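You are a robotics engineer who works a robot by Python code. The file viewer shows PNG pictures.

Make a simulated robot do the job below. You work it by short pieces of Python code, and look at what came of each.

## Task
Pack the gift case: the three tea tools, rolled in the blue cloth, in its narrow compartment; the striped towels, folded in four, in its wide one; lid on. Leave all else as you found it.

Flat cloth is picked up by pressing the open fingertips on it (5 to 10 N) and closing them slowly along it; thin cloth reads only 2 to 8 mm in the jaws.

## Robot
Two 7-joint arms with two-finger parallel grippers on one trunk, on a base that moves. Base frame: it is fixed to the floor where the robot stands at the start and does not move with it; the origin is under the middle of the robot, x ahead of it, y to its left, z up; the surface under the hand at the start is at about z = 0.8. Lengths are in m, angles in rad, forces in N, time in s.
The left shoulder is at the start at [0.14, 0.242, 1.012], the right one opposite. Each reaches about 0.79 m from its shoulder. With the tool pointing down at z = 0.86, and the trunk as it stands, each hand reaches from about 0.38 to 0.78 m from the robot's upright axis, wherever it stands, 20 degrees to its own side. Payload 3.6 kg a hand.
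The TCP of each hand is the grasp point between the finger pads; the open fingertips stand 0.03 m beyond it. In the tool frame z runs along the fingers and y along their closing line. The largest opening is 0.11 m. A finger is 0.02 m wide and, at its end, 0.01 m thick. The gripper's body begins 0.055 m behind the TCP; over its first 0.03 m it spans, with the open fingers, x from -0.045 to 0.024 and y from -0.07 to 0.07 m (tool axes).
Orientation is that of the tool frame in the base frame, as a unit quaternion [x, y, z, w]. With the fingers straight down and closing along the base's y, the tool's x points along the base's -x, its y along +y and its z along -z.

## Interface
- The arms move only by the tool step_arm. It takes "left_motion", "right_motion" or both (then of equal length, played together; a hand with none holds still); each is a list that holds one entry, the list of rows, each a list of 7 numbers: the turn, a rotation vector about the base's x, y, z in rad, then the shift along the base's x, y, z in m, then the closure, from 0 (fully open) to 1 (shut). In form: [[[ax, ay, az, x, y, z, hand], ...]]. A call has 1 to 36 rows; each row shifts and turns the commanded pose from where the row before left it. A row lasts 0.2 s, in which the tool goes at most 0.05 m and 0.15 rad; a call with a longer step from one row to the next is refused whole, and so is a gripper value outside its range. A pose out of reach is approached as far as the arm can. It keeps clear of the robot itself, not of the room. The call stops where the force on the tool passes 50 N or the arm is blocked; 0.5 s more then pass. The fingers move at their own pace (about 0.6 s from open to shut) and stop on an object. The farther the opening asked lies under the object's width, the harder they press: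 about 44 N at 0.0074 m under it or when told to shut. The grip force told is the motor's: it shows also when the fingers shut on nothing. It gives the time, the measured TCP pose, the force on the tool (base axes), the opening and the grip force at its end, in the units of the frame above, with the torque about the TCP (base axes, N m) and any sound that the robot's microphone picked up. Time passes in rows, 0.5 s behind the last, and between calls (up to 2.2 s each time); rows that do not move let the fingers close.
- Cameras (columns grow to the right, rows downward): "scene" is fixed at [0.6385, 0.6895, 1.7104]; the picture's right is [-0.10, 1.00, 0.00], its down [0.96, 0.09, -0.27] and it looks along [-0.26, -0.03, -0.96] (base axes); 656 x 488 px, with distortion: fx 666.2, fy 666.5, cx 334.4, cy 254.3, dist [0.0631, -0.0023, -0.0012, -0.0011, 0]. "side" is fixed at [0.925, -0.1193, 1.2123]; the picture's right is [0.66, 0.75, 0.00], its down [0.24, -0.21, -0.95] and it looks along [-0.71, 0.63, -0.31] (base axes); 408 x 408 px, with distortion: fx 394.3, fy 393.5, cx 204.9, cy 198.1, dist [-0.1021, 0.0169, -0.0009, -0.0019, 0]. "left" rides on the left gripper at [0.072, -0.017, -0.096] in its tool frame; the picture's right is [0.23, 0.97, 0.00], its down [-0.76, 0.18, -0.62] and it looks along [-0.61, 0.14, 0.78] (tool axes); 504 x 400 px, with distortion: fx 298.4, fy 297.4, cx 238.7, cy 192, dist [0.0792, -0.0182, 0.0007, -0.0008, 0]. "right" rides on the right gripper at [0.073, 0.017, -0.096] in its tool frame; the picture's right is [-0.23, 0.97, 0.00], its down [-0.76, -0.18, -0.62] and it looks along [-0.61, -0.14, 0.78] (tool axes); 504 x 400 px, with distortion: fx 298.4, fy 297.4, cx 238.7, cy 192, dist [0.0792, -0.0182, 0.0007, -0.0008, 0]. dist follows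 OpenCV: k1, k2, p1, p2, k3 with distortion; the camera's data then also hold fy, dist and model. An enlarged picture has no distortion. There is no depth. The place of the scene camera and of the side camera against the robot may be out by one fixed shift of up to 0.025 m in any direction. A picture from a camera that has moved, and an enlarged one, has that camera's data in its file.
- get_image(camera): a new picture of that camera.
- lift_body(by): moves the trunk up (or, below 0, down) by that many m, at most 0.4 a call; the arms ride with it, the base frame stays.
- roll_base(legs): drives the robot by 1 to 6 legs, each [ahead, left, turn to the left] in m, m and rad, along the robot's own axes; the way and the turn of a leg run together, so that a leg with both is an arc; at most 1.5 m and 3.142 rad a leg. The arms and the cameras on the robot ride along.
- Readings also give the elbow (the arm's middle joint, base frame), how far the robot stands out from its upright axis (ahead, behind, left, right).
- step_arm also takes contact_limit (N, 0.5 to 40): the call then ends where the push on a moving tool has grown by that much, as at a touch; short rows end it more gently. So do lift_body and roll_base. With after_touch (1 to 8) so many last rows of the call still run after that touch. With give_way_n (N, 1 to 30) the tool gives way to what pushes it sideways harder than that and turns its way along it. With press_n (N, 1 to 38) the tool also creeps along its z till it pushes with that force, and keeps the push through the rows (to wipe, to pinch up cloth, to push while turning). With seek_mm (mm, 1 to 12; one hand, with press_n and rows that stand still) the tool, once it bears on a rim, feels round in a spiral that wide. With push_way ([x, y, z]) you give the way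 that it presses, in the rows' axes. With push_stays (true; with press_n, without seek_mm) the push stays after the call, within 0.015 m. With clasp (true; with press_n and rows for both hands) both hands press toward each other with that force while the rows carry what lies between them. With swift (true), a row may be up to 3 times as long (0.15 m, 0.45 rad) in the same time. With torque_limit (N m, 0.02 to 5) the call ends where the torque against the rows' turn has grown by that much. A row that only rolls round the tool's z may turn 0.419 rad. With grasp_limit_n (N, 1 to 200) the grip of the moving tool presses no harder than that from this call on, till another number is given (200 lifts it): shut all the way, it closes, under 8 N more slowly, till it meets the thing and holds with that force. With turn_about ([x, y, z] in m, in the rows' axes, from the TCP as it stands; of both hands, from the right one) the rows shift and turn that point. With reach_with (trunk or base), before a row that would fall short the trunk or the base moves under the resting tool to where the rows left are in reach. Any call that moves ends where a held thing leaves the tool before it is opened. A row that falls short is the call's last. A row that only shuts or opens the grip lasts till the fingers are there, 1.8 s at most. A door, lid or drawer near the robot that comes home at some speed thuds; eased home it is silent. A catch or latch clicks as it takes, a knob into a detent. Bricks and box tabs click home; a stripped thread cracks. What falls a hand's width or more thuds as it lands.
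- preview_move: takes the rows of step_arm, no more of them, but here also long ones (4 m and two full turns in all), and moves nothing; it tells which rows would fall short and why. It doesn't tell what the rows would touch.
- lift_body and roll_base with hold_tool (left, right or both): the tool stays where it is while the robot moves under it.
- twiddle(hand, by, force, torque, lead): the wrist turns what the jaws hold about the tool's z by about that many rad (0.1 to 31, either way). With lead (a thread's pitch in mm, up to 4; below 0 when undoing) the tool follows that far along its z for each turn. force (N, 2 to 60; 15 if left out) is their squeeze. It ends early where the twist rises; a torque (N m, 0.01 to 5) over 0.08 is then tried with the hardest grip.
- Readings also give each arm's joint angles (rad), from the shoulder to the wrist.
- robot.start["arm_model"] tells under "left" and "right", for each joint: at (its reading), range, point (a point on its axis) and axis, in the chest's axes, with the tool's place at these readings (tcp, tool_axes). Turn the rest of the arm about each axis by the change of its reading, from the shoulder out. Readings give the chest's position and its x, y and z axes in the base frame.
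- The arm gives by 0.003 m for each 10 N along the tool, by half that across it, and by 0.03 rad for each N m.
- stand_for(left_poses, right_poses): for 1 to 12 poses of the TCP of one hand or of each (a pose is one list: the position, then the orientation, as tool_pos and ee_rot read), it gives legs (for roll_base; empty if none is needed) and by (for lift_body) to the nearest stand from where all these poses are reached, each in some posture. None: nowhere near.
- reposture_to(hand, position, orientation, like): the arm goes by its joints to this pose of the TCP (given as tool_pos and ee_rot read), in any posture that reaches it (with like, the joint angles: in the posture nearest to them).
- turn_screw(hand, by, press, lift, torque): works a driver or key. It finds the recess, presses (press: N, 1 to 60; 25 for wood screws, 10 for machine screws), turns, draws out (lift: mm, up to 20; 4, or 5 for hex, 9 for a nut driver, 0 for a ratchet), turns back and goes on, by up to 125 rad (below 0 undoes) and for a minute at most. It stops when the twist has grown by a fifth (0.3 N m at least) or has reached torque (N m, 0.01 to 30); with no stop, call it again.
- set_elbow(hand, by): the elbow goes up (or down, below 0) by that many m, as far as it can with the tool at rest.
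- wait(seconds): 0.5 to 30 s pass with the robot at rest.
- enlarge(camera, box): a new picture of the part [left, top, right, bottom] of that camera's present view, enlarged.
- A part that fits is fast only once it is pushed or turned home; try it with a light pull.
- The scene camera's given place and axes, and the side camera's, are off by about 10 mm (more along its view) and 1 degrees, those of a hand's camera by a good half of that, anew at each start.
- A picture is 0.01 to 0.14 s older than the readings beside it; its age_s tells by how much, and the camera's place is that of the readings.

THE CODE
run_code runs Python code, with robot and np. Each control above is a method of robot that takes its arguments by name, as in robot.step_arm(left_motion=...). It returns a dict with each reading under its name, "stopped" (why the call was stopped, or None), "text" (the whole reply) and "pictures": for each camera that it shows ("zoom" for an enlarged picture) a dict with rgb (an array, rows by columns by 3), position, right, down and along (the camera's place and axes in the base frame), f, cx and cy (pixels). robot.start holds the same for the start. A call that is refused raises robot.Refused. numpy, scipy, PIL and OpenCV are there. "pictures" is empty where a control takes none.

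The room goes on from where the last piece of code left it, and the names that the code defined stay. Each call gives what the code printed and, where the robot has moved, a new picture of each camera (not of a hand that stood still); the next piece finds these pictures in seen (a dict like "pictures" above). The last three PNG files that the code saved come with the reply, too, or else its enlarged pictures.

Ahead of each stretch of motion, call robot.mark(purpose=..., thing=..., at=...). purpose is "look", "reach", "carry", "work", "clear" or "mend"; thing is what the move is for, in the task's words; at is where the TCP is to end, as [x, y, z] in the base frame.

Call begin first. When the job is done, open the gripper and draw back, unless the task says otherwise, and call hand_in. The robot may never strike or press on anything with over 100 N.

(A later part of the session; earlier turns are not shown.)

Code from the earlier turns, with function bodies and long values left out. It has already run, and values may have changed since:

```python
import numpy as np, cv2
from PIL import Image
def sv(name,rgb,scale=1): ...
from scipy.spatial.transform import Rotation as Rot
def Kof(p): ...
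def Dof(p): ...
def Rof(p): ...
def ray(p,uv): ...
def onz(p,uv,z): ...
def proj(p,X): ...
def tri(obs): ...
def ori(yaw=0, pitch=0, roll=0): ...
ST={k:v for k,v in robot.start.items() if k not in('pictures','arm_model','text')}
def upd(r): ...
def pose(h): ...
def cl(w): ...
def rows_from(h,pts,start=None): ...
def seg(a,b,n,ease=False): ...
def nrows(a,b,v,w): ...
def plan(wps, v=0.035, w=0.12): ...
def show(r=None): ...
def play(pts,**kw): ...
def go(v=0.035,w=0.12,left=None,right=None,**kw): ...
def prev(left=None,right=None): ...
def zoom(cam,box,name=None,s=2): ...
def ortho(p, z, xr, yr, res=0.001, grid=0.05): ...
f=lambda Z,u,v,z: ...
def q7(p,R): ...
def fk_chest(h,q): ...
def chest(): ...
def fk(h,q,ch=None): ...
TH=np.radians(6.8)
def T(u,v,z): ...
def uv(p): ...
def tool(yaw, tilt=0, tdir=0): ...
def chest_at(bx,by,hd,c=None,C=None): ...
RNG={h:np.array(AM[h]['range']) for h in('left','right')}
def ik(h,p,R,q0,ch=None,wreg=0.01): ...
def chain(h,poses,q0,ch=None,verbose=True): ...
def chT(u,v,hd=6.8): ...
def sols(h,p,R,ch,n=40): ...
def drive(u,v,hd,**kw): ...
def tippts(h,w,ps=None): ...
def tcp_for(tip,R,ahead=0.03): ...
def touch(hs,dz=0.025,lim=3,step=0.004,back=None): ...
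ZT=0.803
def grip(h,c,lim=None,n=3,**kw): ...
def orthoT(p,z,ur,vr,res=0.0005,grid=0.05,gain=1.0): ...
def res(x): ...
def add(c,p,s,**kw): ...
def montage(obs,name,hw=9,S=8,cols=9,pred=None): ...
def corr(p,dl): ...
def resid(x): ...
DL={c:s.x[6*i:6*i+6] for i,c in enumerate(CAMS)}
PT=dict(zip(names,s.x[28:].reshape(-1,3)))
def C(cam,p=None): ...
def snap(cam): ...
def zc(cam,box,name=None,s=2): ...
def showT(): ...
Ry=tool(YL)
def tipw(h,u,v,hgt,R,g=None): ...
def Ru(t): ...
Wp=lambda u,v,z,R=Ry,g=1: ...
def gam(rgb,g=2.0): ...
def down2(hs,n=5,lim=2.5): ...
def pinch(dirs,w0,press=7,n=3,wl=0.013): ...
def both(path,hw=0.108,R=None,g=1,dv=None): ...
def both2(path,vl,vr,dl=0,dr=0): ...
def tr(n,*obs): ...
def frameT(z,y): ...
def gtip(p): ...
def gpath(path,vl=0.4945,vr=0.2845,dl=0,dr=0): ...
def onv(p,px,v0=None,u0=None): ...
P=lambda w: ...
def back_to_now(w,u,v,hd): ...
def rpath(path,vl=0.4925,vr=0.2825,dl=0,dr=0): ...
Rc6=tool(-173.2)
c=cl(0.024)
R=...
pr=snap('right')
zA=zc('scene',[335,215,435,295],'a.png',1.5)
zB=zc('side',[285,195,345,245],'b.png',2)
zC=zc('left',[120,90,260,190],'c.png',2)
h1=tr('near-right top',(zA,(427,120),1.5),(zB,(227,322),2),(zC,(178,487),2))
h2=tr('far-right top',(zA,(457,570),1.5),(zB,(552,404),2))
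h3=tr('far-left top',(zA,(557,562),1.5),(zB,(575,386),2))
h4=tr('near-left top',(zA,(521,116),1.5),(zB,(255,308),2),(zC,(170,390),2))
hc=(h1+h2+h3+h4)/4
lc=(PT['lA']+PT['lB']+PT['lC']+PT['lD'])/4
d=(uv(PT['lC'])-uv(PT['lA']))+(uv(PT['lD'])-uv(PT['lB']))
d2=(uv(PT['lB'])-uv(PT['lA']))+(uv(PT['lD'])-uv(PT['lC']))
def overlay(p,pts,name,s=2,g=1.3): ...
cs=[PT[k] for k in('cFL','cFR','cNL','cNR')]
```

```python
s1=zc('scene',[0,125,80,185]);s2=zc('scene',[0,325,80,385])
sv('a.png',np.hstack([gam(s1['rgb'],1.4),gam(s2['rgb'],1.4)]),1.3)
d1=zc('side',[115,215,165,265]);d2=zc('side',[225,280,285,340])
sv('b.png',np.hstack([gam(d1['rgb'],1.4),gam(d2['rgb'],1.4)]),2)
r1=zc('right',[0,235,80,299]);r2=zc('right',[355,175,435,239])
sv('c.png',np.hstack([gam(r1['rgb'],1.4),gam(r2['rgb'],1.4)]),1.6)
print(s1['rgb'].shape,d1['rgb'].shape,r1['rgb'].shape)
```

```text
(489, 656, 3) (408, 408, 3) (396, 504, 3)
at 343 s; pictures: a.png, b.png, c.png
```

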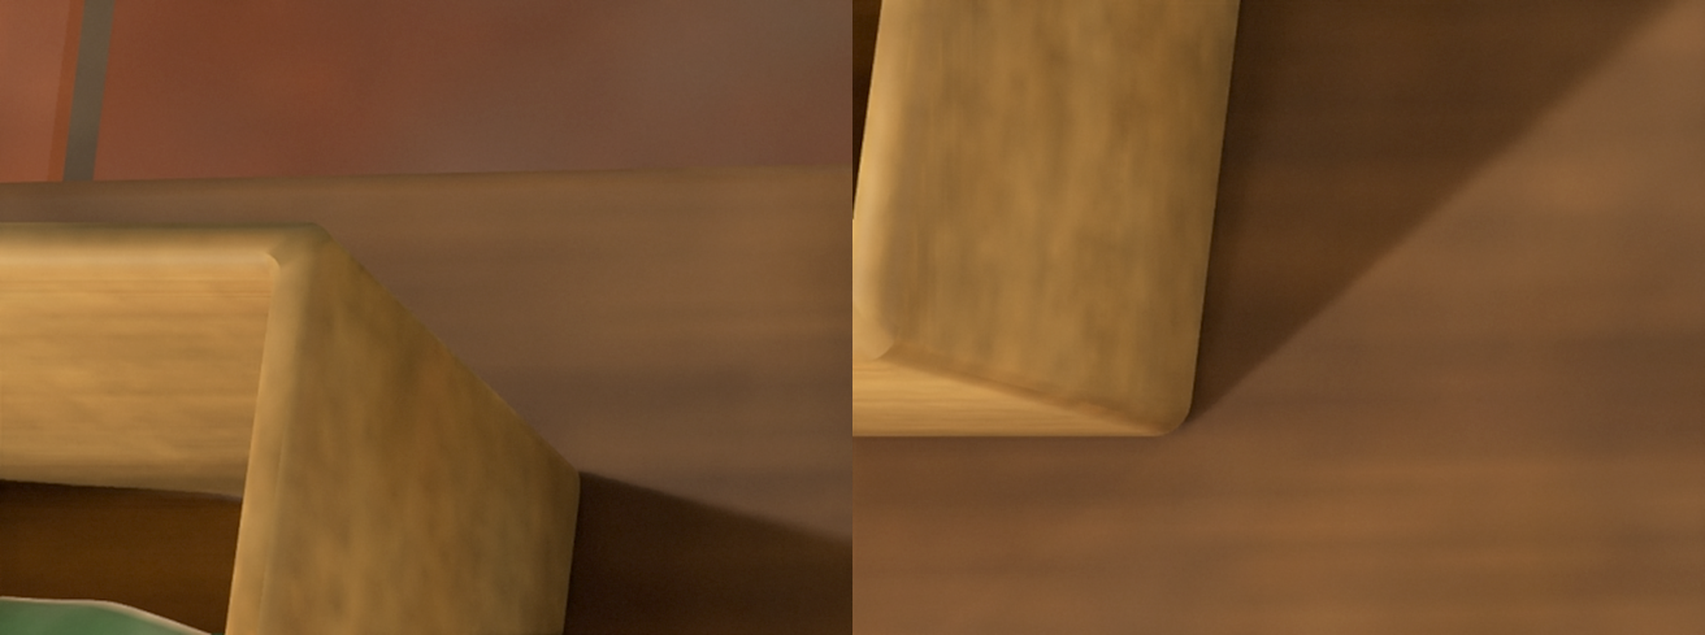

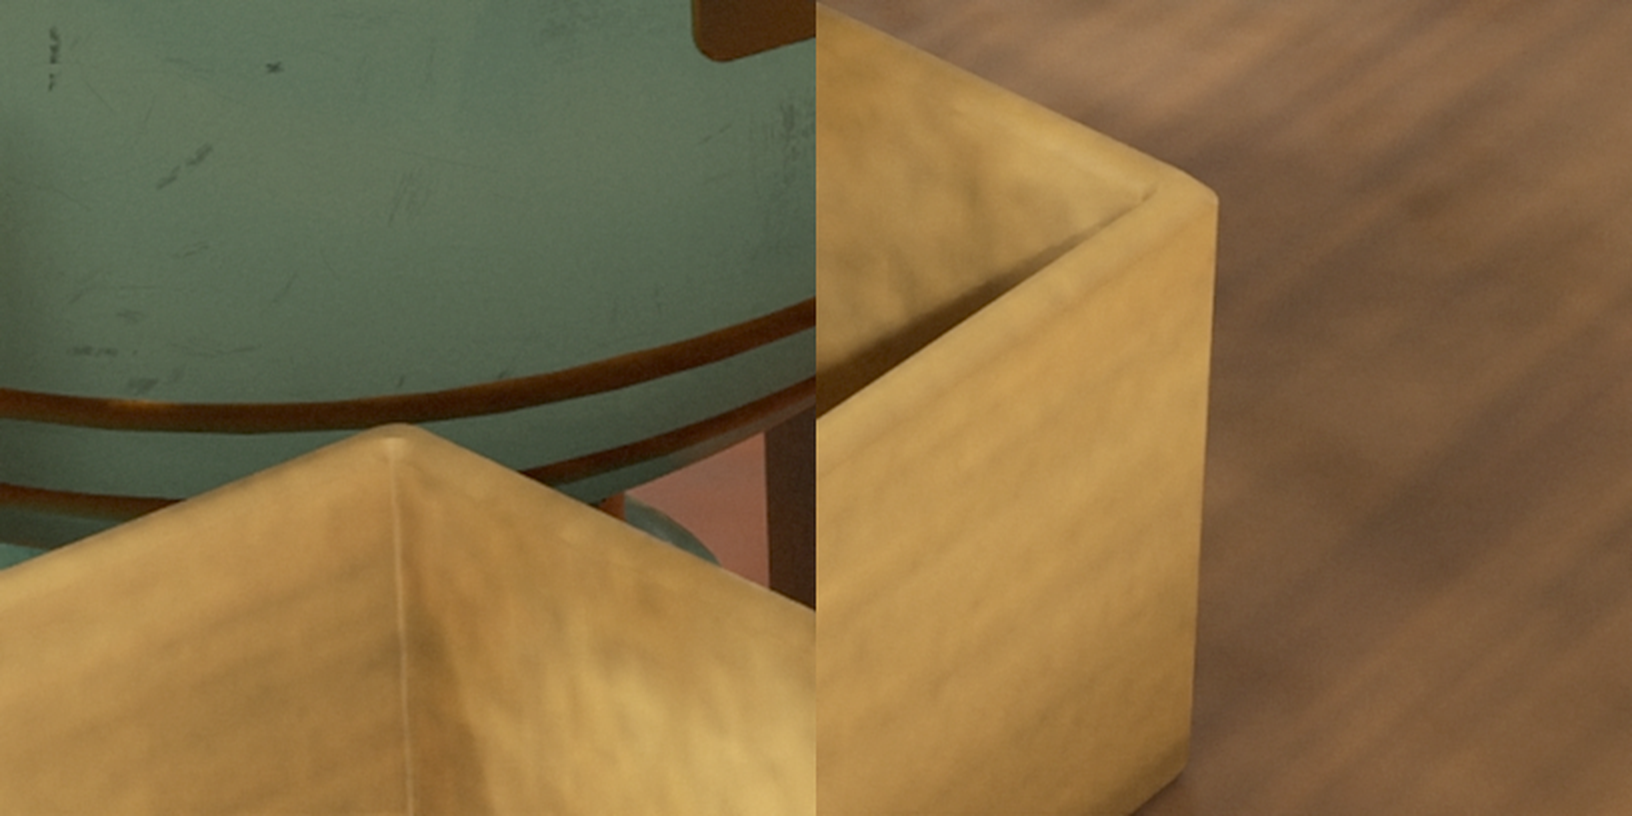

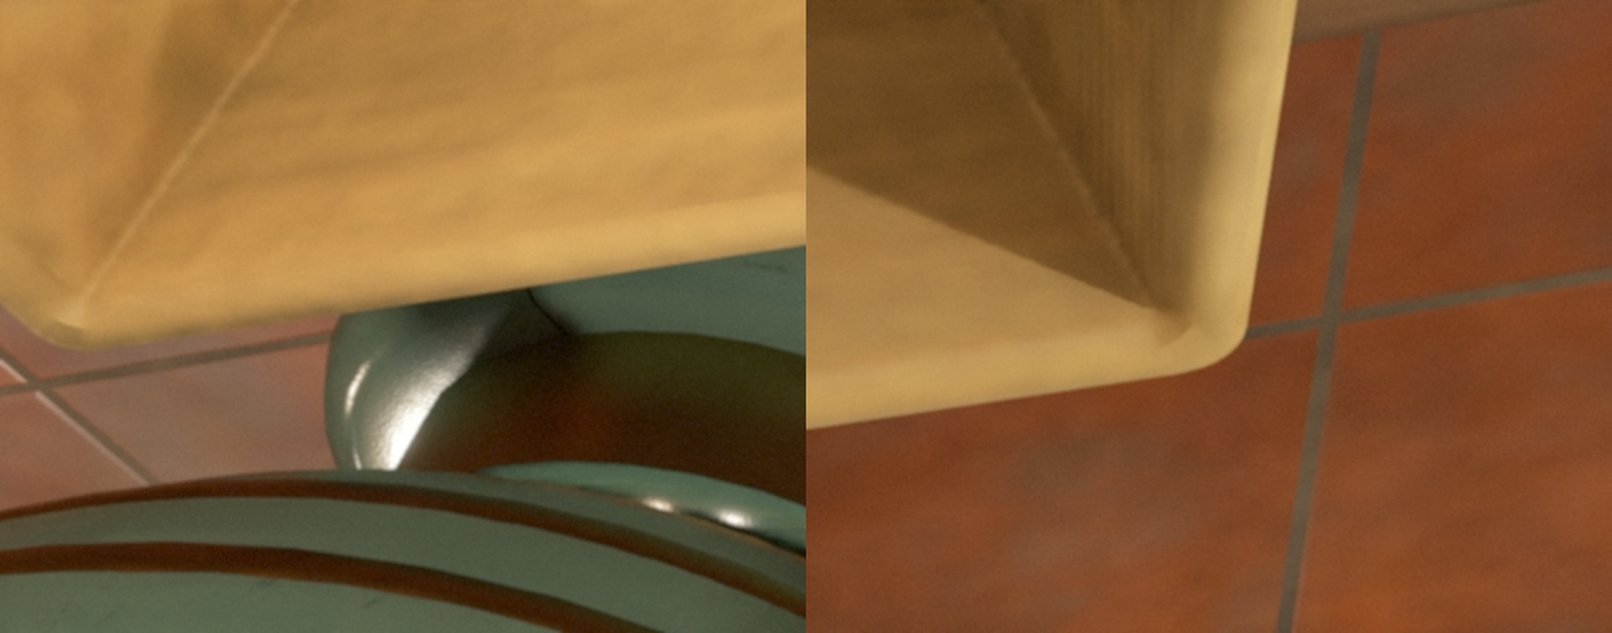

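```python
from scipy.optimize import least_squares
obs=[]
def add(p,s,off,edge,pts):
    for x,y in pts: obs.append((p,np.array([(x-off+0.5)/s-0.5,(y+0.5)/s-0.5]),edge))
add(s1,1.3,0,'Ntop',[(0,224),(150,223),(300,223)]);add(s1,1.3,0,'NLv',[(400,301),(500,396),(560,454)]);add(s1,1.3,0,'Lbot',[(575,530),(567,620)]);add(s1,1.3,0,'Lin',[(262,340),(240,520),(227,625)])
add(s2,1.3,853,'Lbot',[(1238,20),(1215,210),(1192,390)]);add(s2,1.3,853,'Fbot',[(870,435),(1000,436),(1140,436)]);add(s2,1.3,853,'Lin',[(880,15),(856,200)])
add(d1,2,0,'Ntop',[(10,568),(170,505),(340,440)]);add(d1,2,0,'Ltop',[(450,441),(620,519),(800,603)])
add(d2,2,816,'Ltop',[(850,19),(1000,90),(1170,170)]);add(d2,2,816,'FLv',[(1216,230),(1203,490),(1191,750)]);add(d2,2,816,'Fin',[(825,411),(960,323),(1100,229)])
add(r1,1.6,0,'Ntop',[(150,340),(450,298),(790,248)]);add(r1,1.6,0,'Ltop',[(5,311)])
add(r2,1.6,806,'Ntop',[(815,428),(1000,399),(1170,372)]);add(r2,1.6,806,'Rtop',[(1250,310),(1272,160),(1294,15)])
def case_res(x,r=0.0022):
    cu,cv,yw,L,W,zt,t=x;Rz=Rot.from_euler('z',TH+yw);c=T(cu,cv,0);a=W/2-r;b=L/2-r
    E={'Ntop':([-a,0,zt-r],[0,1,0],[-1,0,1]),'Ltop':([0,b,zt-r],[1,0,0],[0,1,1]),'Rtop':([0,-b,zt-r],[1,0,0],[0,-1,1]),
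       'NLv':([-a,b,0.84],[0,0,1],[-1,1,0]),'FLv':([a,b,0.84],[0,0,1],[1,1,0]),'Lbot':([0,b,ZT+r],[1,0,0],[0,1,-1]),'Fbot':([a,0,ZT+r],[0,1,0],[1,0,-1]),
       'Lin':([0,L/2-t+r,zt-r],[1,0,0],[0,-1,1]),'Fin':([W/2-t+r,0,zt-r],[0,1,0],[-1,0,1])}
    out=[]
    for p,q,e in obs:
        P0,dv,nn=[np.array(k,float) for k in E[e]];P0=Rz.apply(P0)+c;dv=Rz.apply(dv);nn=Rz.apply(nn)
        d=ray(p,q.reshape(1,2))[0];n=np.cross(d,dv);n/=np.linalg.norm(n)
        if n@nn<0:n=-n
        out.append((np.array(p['position'])-P0)@n-r)
    return np.array(out)
s=least_squares(case_res,[0.484,0.031,0,0.35,0.28,0.882,0.006]);print(s.x.round(4),np.degrees(s.x[2]))
print([(o[2],round(e*1000,1)) for o,e in zip(obs,s.fun)])
CASE=s.x
```

```text
[ 0.4838  0.0315 -0.0069  0.3529  0.2794  0.8822  0.0066] -0.39720468921000995
[('Ntop', np.float64(-0.3)), ('Ntop', np.float64(-0.2)), ('Ntop', np.float64(-0.1)), ('NLv', np.float64(-0.3)), ('NLv', np.float64(-0.3)), ('NLv', np.float64(-0.4)), ('Lbot', np.float64(1.0)), ('Lbot', np.float64(1.4)), ('Lin', np.float64(0.1)), ('Lin', np.float64(-0.2)), ('Lin', np.float64(-0.3)), ('Lbot', np.float64(1.3)), ('Lbot', np.float64(1.3)), ('Lbot', np.float64(1.2)), ('Fbot', np.float64(1.7)), ('Fbot', np.float64(1.7)), ('Fbot', np.float64(1.7)), ('Lin', np.float64(-0.3)), ('Lin', np.float64(-0.5)), ('Ntop', np.float64(2.4)), ('Ntop', np.float64(2.6)), ('Ntop', np.float64(2.5)), ('Ltop', np.float64(-0.5)), ('Ltop', np.float64(-0.5)), ('Ltop', np.float64(-0.5)), ('Ltop', np.float64(-0.9)), ('Ltop', np.float64(-1.1)), ('Ltop', np.float64(-1.2)), ('FLv', np.float64(-1.7)), ('FLv', np.float64(-1.6)), ('FLv', np.float64(-1.4)), ('Fin', np.float64(0.7)), ('Fin', np.float64(0.4)), ('Fin', np.float64(0.4)), ('Ntop', np.float64(-1.1)), ('Ntop', np.float64(-0.8)), ('Ntop',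 np.float64(-0.6)), ('Ltop', np.float64(-0.6)), ('Ntop', np.float64(-0.2)), ('Ntop', np.float64(-0.2)), ('Ntop', np.float64(-0.3)), ('Rtop', np.float64(0.0)), ('Rtop', np.float64(-0.0)), ('Rtop', np.float64(-0.0))]
at 343 s; pictures: none, as the robot has not moved
```

```python
Rh=tool(-173.2+2.76);c=cl(0.04)
wr=back_to_now(Wp(0.481,0.672,0.875,Rh,c),0.07,0.475,6.8)
L=[tipw('left',0.52,0.757,0.17,Ry,cl(0.03)),tipw('left',0.52,0.765,0.20,Ry,cl(0.03))]
R=[Wp(0.47,0.27,0.935,tool(-172),c),wr]
prev(left=L,right=R)
robot.mark(purpose='reach',thing='lid',at=list(map(float,Wp(0.481,0.6763,0.8175,Rh)[0])))
go(v=0.04,left=L,right=R)
drive(0.07,0.475,6.8)
showT();print(ST['robot x, y, heading'])
pr=snap('right')
sv('a.png',orthoT(pr,0.8385,(0.42,0.54),(0.62,0.74),0.00015,0.01,1.3))
zB=zc('side',[270,160,360,250],'b.png',2)
```

```text
right hand would fall short: row 2 (row 2: joint 2 at its end (1 is at the shoulder); short by 0.007 m and 0.0 rad; the last pose is in reach with the trunk moved by -0.1 m; with reach_with the robot looks for a place from which the rows are in reach)
>> right hand out of reach, approached as far as the arm can: row 17 (row 17: joint 2 at its end (1 is at the shoulder); short by 0.006 m and 0.0 rad) | left joints allow a turn about the tool's z of: [3.316, -3.316] | right joints allow a turn about the tool's z of: [2.269, -3.84]
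>> [] None
left uvz [0.5211 0.8522 1.0269] tip [0.5211 0.852  0.9969] F [-0.7, 0.1, -0.9] w 0.0285 gf 0.0 elb [0.1579, 1.028, 1.1618] q [1.862, 1.255, -1.464, 1.901, 2.436, -2.182, -0.152]
right uvz [0.4808 0.6661 0.906 ] tip [0.4808 0.6659 0.876 ] F [-0.1, 0.3, -0.5] w 0.0398 gf 0.1 elb [0.3791, 0.4288, 1.1169] q [1.656, -0.408, -1.632, 1.075, -2.217, 1.827, 0.864]
t 348.8 stopped None
[0.0128, 0.4754, 0.116]
at 349 s; pictures: scene, right, left, side, a.png, b.png
```

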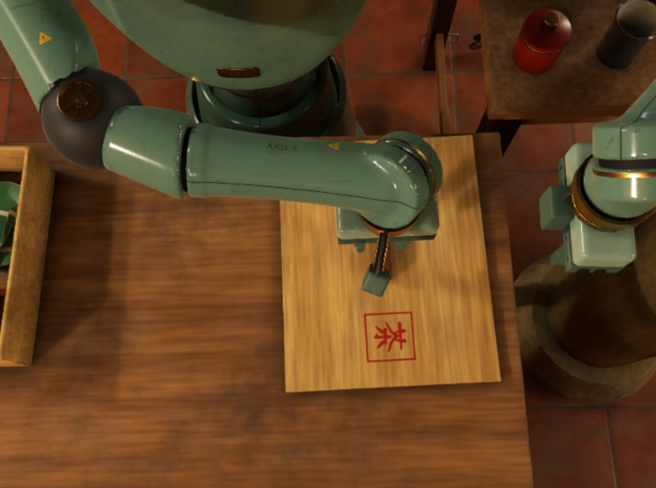

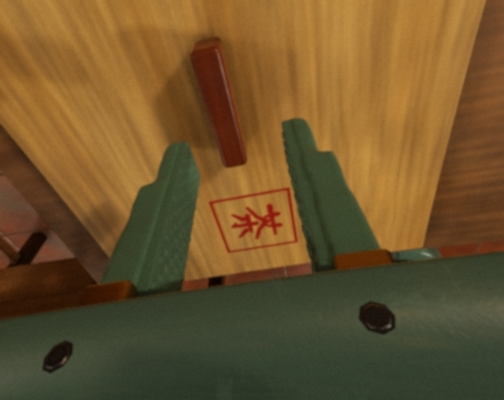

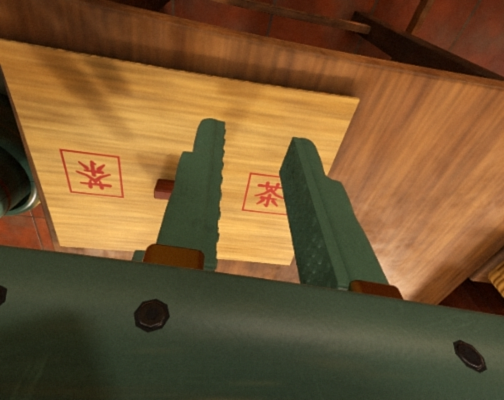

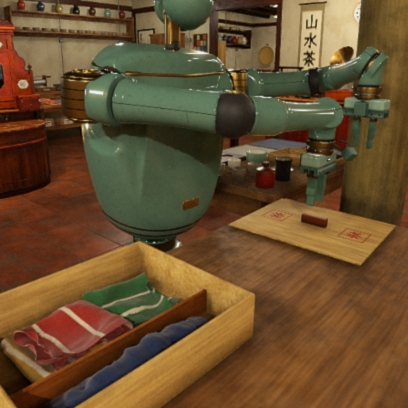

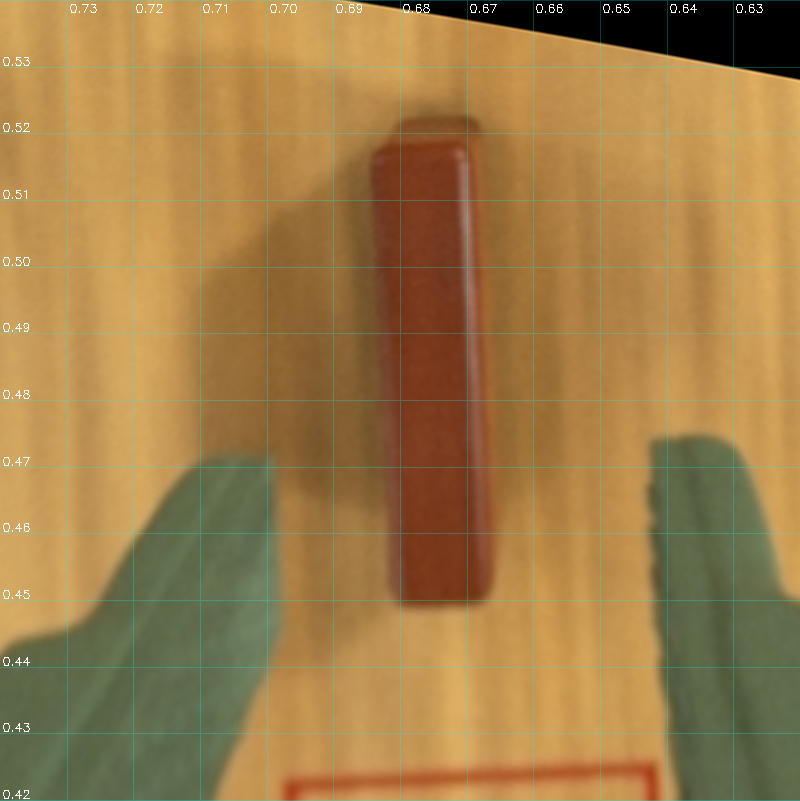

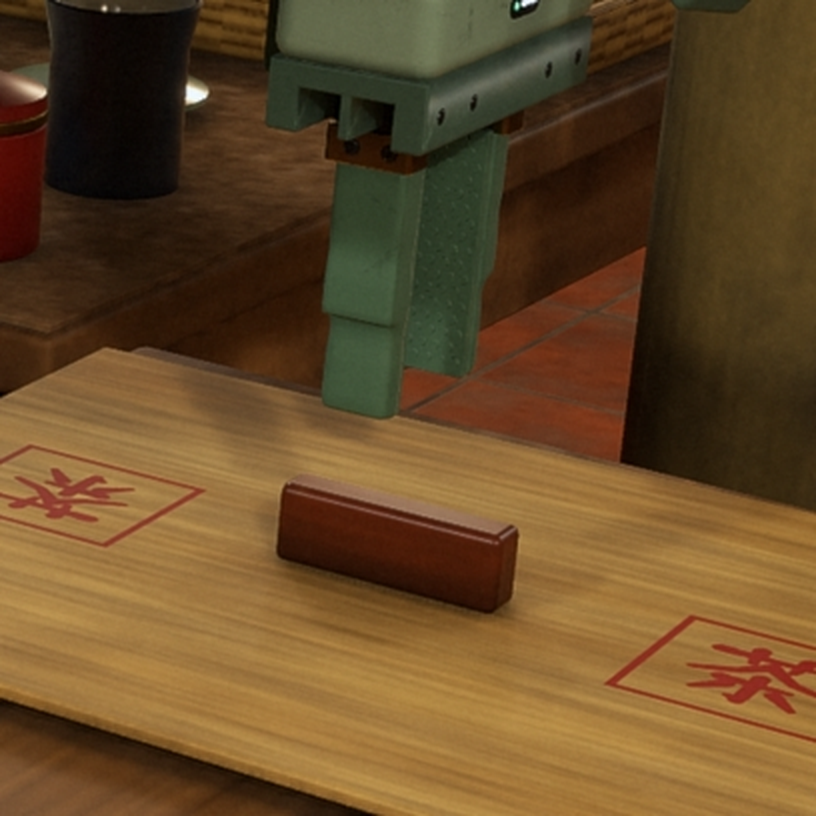

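```python
prev(right=[Wp(0.483,0.6755,0.8175,Rh,c)])
qR=ST['right_joint angles']
Rl=tool(-83.2-0.4)
for vb,hd in((0.495,6.8),(0.505,6.8)):
    ch=chT(0.07,vb,hd);print(vb)
    q0R,_,_,_=ik('right',*P(Wp(0.483,0.6755,0.87,Rh)),qR,ch)
    q,w=chain('right',[P(Wp(0.483,0.6755,0.87,Rh)),P(Wp(0.483,0.6755,0.8175,Rh)),P(Wp(0.483,0.6755,0.85,Rh)),P(Wp(0.53,0.55,0.925,Rh)),P(Wp(0.55,0.38,0.925,tool(-127))),P(Wp(0.52,0.15,0.925,Rl)),P(Wp(0.484,0.0315,0.91,Rl)),P(Wp(0.484,0.0315,0.885,Rl))],q0R,ch)
print(RNG['right'])
```

```text
right hand would fall short: row 1 (row 1: joint 2 at its end (1 is at the shoulder); short by 0.048 m and 0.0 rad; no clear posture reaches the last pose from here; it does with the base 0.071 m ahead and 0.071 to the left; it does with the tool turned by [0.262, 0.035, 0.0] rad about the base axes; with reach_with the robot looks for a place from which the rows are in reach)
0.495
[0.4   0.728 0.9  ] err 0.000 q [ 1.65 -0.36 -1.63  1.14 -2.23  1.82  0.89] elb [0.39 0.44 1.11] d 0.54
[0.4   0.728 0.848] err 0.000 q [ 1.5  -0.37 -1.64  1.08 -2.34  1.78  0.87] elb [0.38 0.44 1.07] d 0.54
[0.4   0.728 0.88 ] err 0.000 q [ 1.57 -0.36 -1.61  1.12 -2.32  1.84  0.87] elb [0.38 0.44 1.09] d 0.54
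[0.461 0.609 0.955] err 0.000 q [ 1.74  0.05 -1.54  1.51 -2.23  1.95  0.78] elb [0.43 0.32 1.14] d 0.48
[0.501 0.442 0.955] err 0.000 q [ 1.83  0.55 -1.65  1.83 -2.1   1.83 -0.11] elb [0.42 0.16 1.16] d 0.41
[0.499 0.211 0.955] err 0.000 q [ 1.99  1.2  -1.84  1.98 -2.08  1.8  -1.36] elb [0.29 0.01 1.17] d 0.38
[0.477 0.089 0.94 ] err 0.000 q [ 2.02  1.5  -1.88  1.91 -2.15  1.83 -1.73] elb [ 0.21 -0.03  1.15] d 0.40
[0.477 0.089 0.915] err 0.000 q [ 1.97  1.49 -1.91  1.9  -2.13  1.73 -1.68] elb [ 0.22 -0.03  1.14] d 0.40
0.505
[0.4   0.728 0.9  ] err 0.000 q [ 1.65 -0.32 -1.63  1.2  -2.23  1.82  0.9 ] elb [0.39 0.44 1.11] d 0.53
[0.4   0.728 0.848] err 0.000 q [ 1.54 -0.34 -1.69  1.14 -2.27  1.74  0.92] elb [0.38 0.44 1.08] d 0.54
[0.4   0.728 0.88 ] err 0.000 q [ 1.61 -0.33 -1.65  1.18 -2.25  1.79  0.91] elb [0.39 0.44 1.1 ] d 0.53
[0.461 0.609 0.955] err 0.000 q [ 1.78  0.08 -1.58  1.54 -2.16  1.89  0.81] elb [0.44 0.32 1.15] d 0.47
[0.501 0.442 0.955] err 0.000 q [ 1.87  0.58 -1.71  1.84 -2.05  1.78 -0.11] elb [0.42 0.17 1.17] d 0.41
[0.499 0.211 0.955] err 0.000 q [ 2.05  1.22 -1.92  1.97 -2.05  1.77 -1.38] elb [0.29 0.01 1.17] d 0.38
[0.477 0.089 0.94 ] err 0.000 q [ 2.09  1.5  -1.96  1.88 -2.14  1.82 -1.76] elb [ 0.21 -0.02  1.15] d 0.40
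[0.477 0.089 0.915] err 0.000 q [ 2.04  1.5  -1.99  1.87 -2.12  1.72 -1.71] elb [ 0.21 -0.02  1.15] d 0.40
[[-1.1519  2.9671]
 [-0.4014  2.5656]
 [-2.5656  2.5656]
 [ 0.0349  2.5133]
 [-2.8623  2.8623]
 [-2.8623  2.8623]
 [-3.002   3.002 ]]
at 349 s; pictures: scene, side
```

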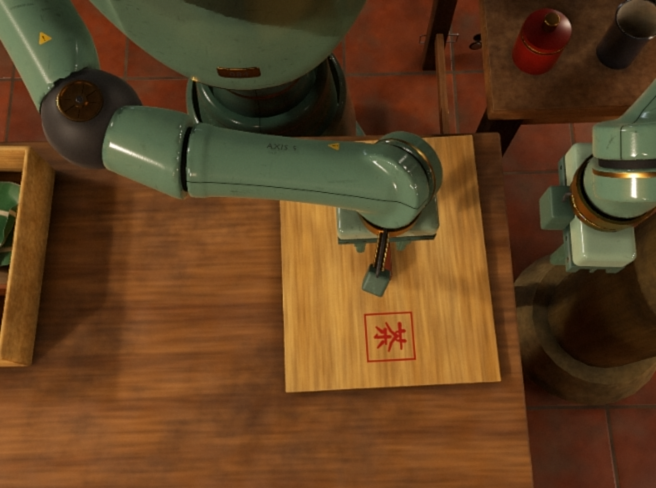

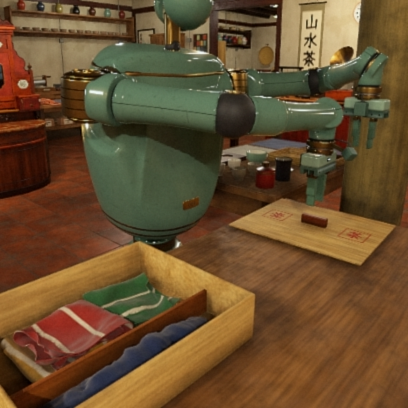

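```python
ch=chT(0.07,0.505,13)
q,e,er,pts=ik('left',*pose('left'),ST['left_joint angles'],ch);print(q.round(2),e,pts[3].round(3))
q0R,_,_,_=ik('right',*P(Wp(0.483,0.6755,0.87,Rh)),qR,ch)
q,w=chain('right',[P(Wp(0.483,0.6755,0.8175,Rh)),P(Wp(0.53,0.55,0.925,Rh)),P(Wp(0.56,0.38,0.925,tool(-127))),P(Wp(0.52,0.15,0.925,Rl)),P(Wp(0.484,0.0315,0.885,Rl))],q0R,ch)
drive(0.07,0.505,13,hold_tool='both')
showT();print(ST['robot x, y, heading'])
r=prev(right=[Wp(0.483,0.6755,0.85,Rh,c),Wp(0.483,0.6755,0.8175,Rh,c)])
pr=snap('right')
sv('a.png',orthoT(pr,0.8385,(0.42,0.54),(0.62,0.74),0.00015,0.01,1.3))
```

```text
[ 1.87  1.01 -1.47  1.84  2.43 -2.15 -0.09] 9.713671310913656e-07 [0.168 1.05  1.166]
[0.4   0.728 0.848] err 0.000 q [ 1.54 -0.18 -1.67  1.3  -2.3   1.75  1.02] elb [0.42 0.44 1.08] d 0.51
[0.461 0.609 0.955] err 0.000 q [ 1.77  0.24 -1.58  1.68 -2.17  1.9   0.89] elb [0.46 0.32 1.15] d 0.44
[0.511 0.444 0.955] err 0.000 q [ 1.88  0.74 -1.72  1.92 -2.06  1.79 -0.08] elb [0.43 0.17 1.17] d 0.39
[0.499 0.211 0.955] err 0.000 q [ 2.05  1.43 -1.89  2.06 -2.13  1.86 -1.42] elb [0.29 0.01 1.16] d 0.36
[0.477 0.089 0.915] err 0.000 q [ 2.01  1.71 -1.91  1.94 -2.2   1.8  -1.78] elb [ 0.21 -0.01  1.13] d 0.39
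>> [] None
left uvz [0.521  0.8509 1.0276] tip [0.5211 0.8509 0.9976] F [-0.7, -0.1, -0.7] w 0.0285 gf 0.1 elb [0.169, 1.05, 1.1679] q [1.861, 0.997, -1.473, 1.843, 2.421, -2.149, -0.079]
right uvz [0.4809 0.665  0.9059] tip [0.481  0.665  0.8759] F [-0.6, 0.2, -0.1] w 0.0398 gf 0.1 elb [0.4279, 0.43, 1.115] q [1.662, -0.12, -1.625, 1.422, -2.238, 1.834, 1.03]
t 350.4 stopped None
[0.0089, 0.5131, 0.229]
every row is in reach
at 350 s; pictures: scene, side, a.png
```

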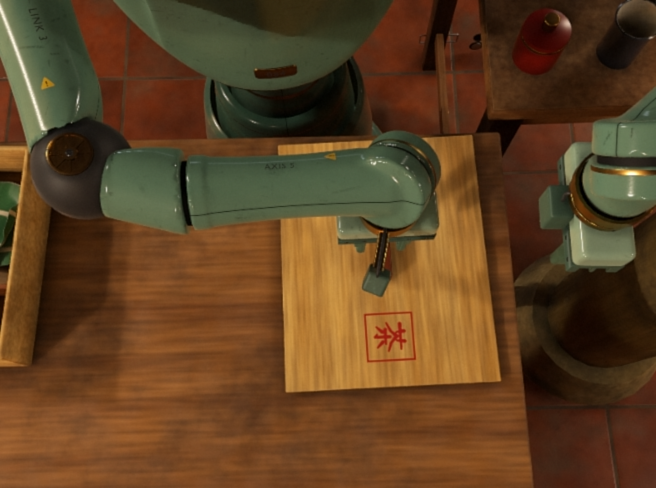

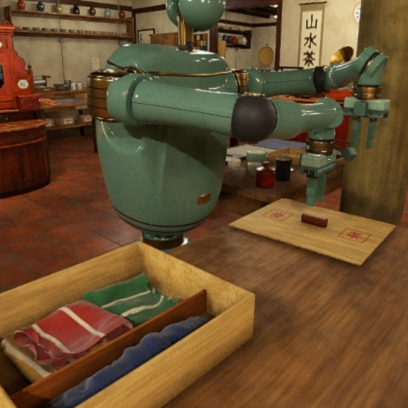

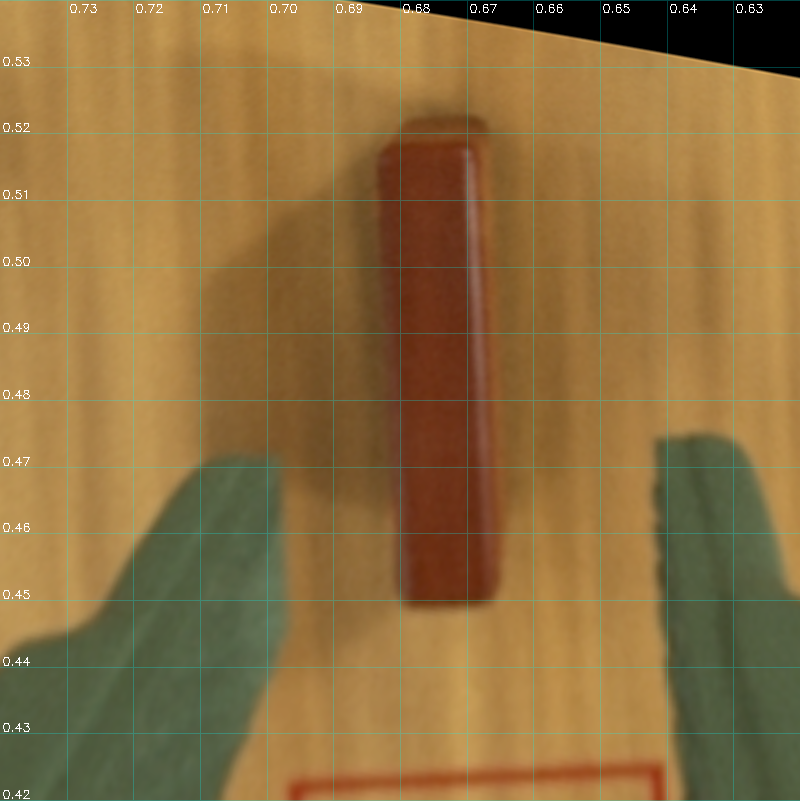

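```python
go(v=[0.02,0.012],right=[Wp(0.483,0.6745,0.85,Rh,cl(0.036)),Wp(0.483,0.6745,0.8175,Rh,cl(0.032))])
showT();F0=np.array(ST['right_wrist_force']);print({k:v for k,v in ST.items() if 'torque' in k})
grip('right',1.0,lim=200,n=4)
showT();print({k:v for k,v in ST.items() if 'torque' in k})
gp,gR=pose('right')
zB=zc('side',[270,180,360,270],'a.png',2)
```

```text
>> right joints allow a turn about the tool's z of: [2.269, -4.189]
left uvz [0.5208 0.8514 1.0276] tip [0.5208 0.8514 0.9976] F [-0.6, 0.1, -0.6] w 0.0285 gf 0.0 elb [0.1688, 1.051, 1.168] q [1.861, 0.997, -1.473, 1.843, 2.421, -2.149, -0.079]
right uvz [0.4828 0.6743 0.847 ] tip [0.4828 0.6742 0.817 ] F [-0.4, 0.0, -0.3] w 0.032 gf 0.1 elb [0.4171, 0.4411, 1.0799] q [1.55, -0.168, -1.689, 1.312, -2.279, 1.735, 1.03]
t 351.9 stopped None
{'left_torque': [-0.02, -0.07, 0.0], 'right_torque': [0.0, -0.06, 0.01]}
right w 0.0156 gf 43.5 F [-0.5, 0.4, -0.2]
left uvz [0.5209 0.8513 1.0276] tip [0.5209 0.8513 0.9976] F [-0.6, 0.1, -0.6] w 0.0285 gf 0.1 elb [0.1688, 1.051, 1.168] q [1.861, 0.997, -1.473, 1.843, 2.421, -2.149, -0.079]
right uvz [0.4834 0.6745 0.8472] tip [0.4833 0.6745 0.8172] F [-0.5, 0.4, -0.2] w 0.0156 gf 43.5 elb [0.4171, 0.4411, 1.0799] q [1.55, -0.168, -1.688, 1.311, -2.278, 1.733, 1.028]
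t 353.0 stopped None
{'left_torque': [-0.02, -0.07, 0.0], 'right_torque': [0.01, -0.07, -0.01]}
at 353 s; pictures: scene, right, side, a.png
```

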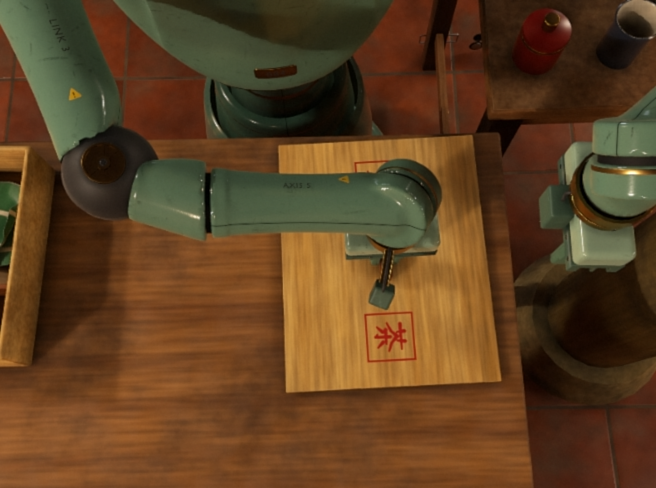

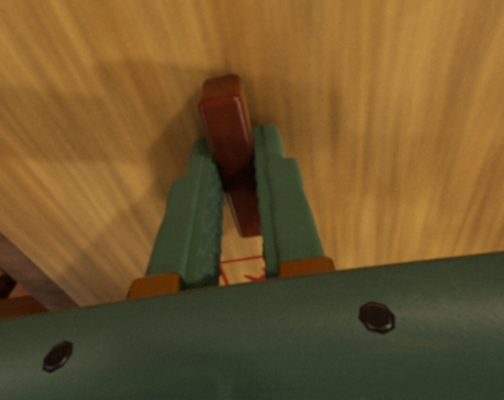

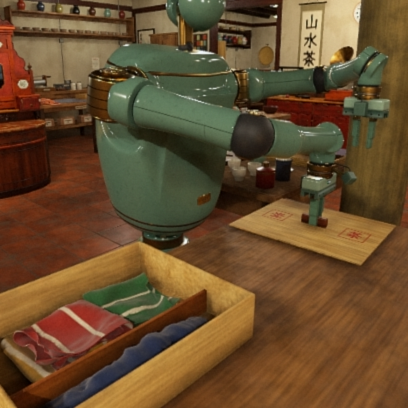

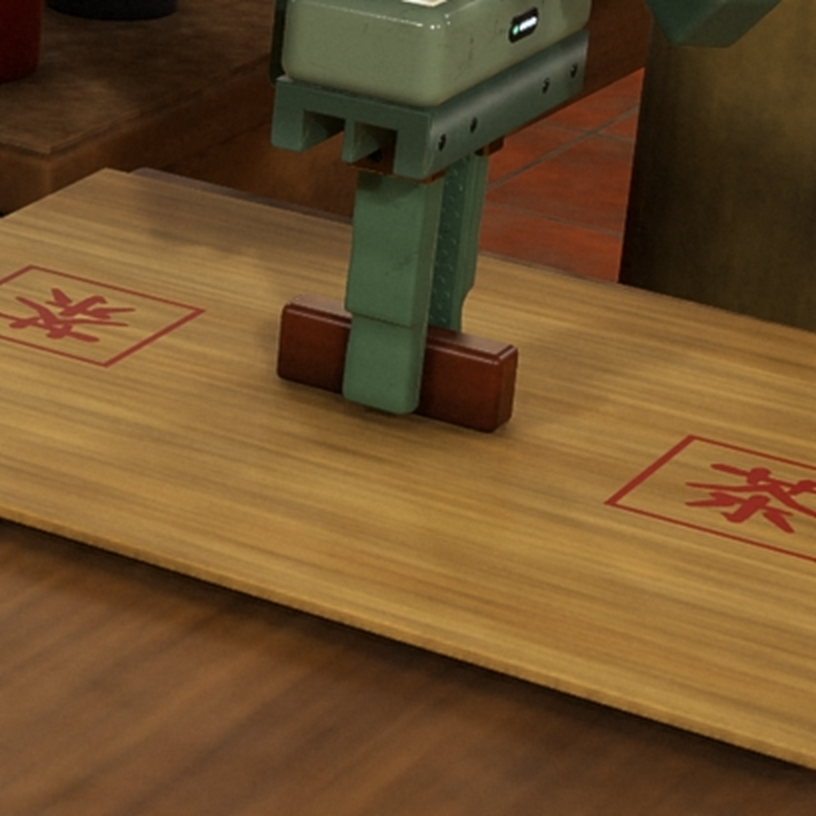

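```python
robot.mark(purpose='carry',thing='lid',at=list(map(float,Wp(0.485,0.0325,0.89,Rl)[0])))
go(v=[0.006,0.015],right=[Wp(0.4834,0.6745,0.826,Rh,1),Wp(0.488,0.668,0.86,Rh,1)])
showT();print({k:v for k,v in ST.items() if 'torque' in k})
ps=snap('scene');zB=zc('side',[215,150,408,300],'a.png',2)
def lid_pts():
    p,R=pose('right');Rr=R*gR.inv()
    return [p+Rr.apply(PT[k]-gp) for k in('lA','lB','lC','lD')]
overlay(zB,lid_pts(),'a.png');overlay(zc('scene',[250,110,530,410]),lid_pts(),'b.png')
```

```text
>> right joints allow a turn about the tool's z of: [2.269, -4.014]
left uvz [0.5211 0.8515 1.0274] tip [0.5211 0.8514 0.9974] F [-0.6, 0.0, -0.5] w 0.0285 gf 0.1 elb [0.1688, 1.051, 1.168] q [1.861, 0.998, -1.473, 1.843, 2.421, -2.149, -0.079]
right uvz [0.4877 0.6677 0.8904] tip [0.4876 0.6678 0.8604] F [-0.8, 0.3, -3.2] w 0.0156 gf 43.8 elb [0.426, 0.4321, 1.107] q [1.635, -0.129, -1.644, 1.381, -2.236, 1.796, 1.026]
t 354.5 stopped None
{'left_torque': [-0.01, -0.07, 0.01], 'right_torque': [-0.05, -0.1, 0.01]}
at 354 s; pictures: scene, right, side, a.png, b.png
```

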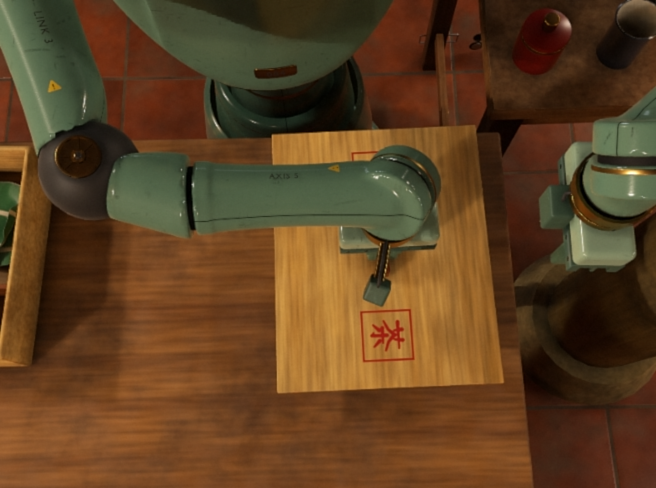

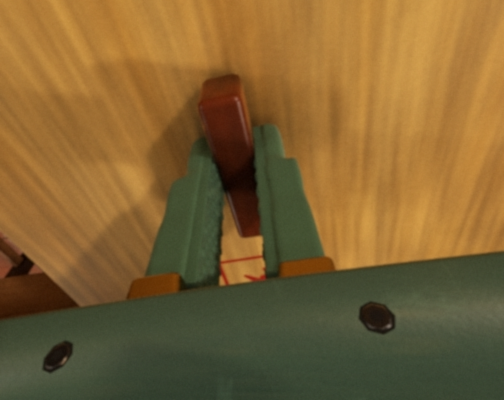

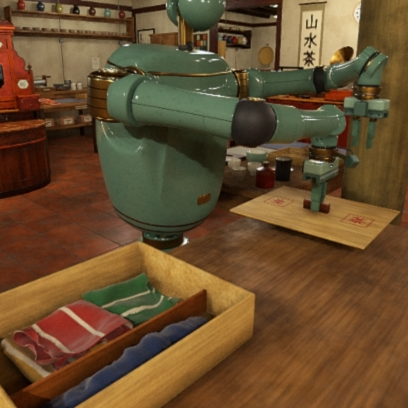

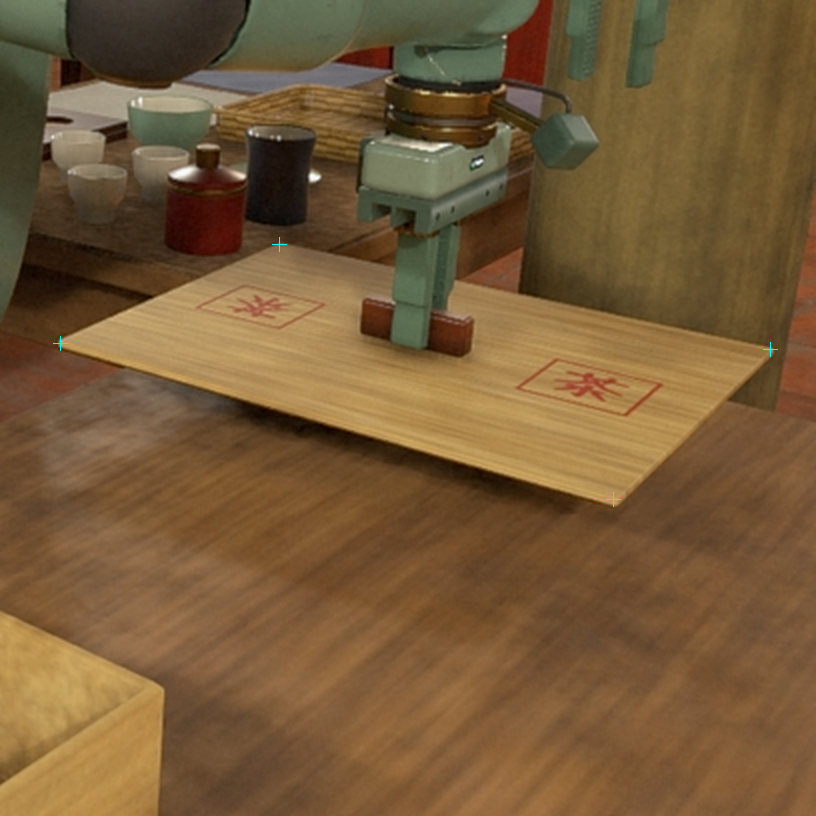

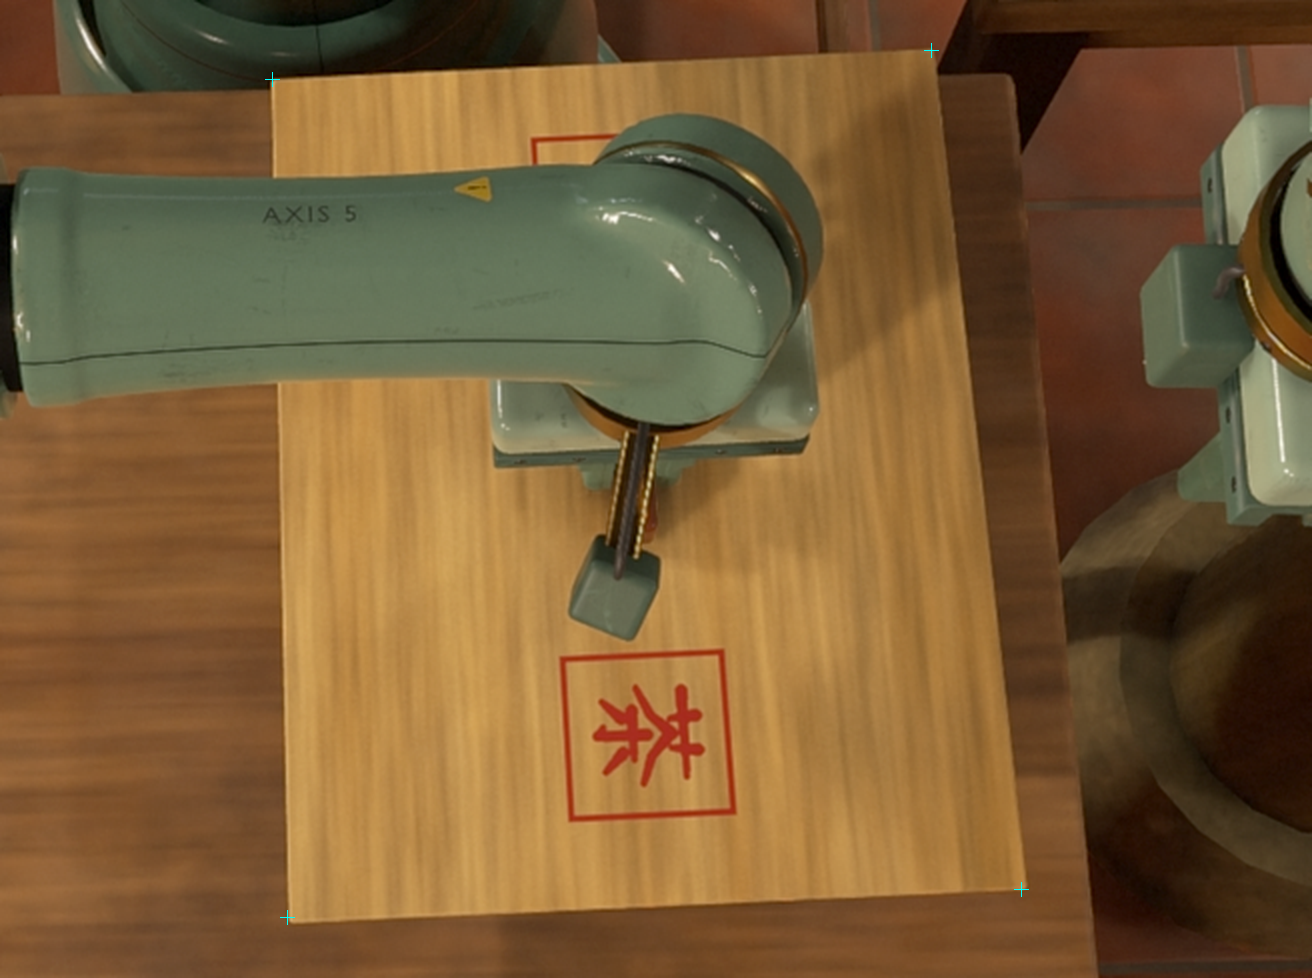

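```python
R=[Wp(0.53,0.58,0.92,tool(-165),1),Wp(0.565,0.40,0.932,tool(-128),1),Wp(0.53,0.18,0.932,tool(-90),1),Wp(0.492,0.06,0.928,Rl,1),Wp(0.4855,0.0335,0.906,Rl,1)]
prev(right=R)
go(v=[0.028,0.03,0.03,0.025,0.012],w=0.10,right=R)
showT();print({k:v for k,v in ST.items() if 'torque' in k})
s1b=zc('scene',[0,115,80,175]);s2b=zc('scene',[0,325,80,385])
sv('a.png',np.hstack([gam(s1b['rgb'],1.4),gam(s2b['rgb'],1.4)]),1.3)
d1b=zc('side',[115,205,165,255]);d2b=zc('side',[225,265,285,325])
sv('b.png',np.hstack([gam(d1b['rgb'],1.4),gam(d2b['rgb'],1.4)]),2)
d3b=zc('side',[40,330,118,408]);sv('c.png',gam(d3b['rgb'],1.4),2)
```

```text
every row is in reach
>> right joints allow a turn about the tool's z of: [5.061, -1.047]
left uvz [0.5211 0.8509 1.0274] tip [0.5212 0.8508 0.9974] F [-0.8, -0.2, -0.6] w 0.0285 gf 0.1 elb [0.1688, 1.051, 1.168] q [1.861, 0.997, -1.473, 1.843, 2.421, -2.149, -0.079]
right uvz [0.4852 0.0342 0.9354] tip [0.4852 0.0344 0.9054] F [-0.5, 0.2, -3.1] w 0.0156 gf 43.9 elb [0.2062, -0.0111, 1.132] q [2.058, 1.709, -1.902, 1.932, -2.217, 1.883, -1.826]
t 360.7 stopped None
{'left_torque': [0.02, -0.11, 0.01], 'right_torque': [-0.02, -0.06, 0.0]}
at 361 s; pictures: scene, right, side, a.png, b.png, c.png
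```

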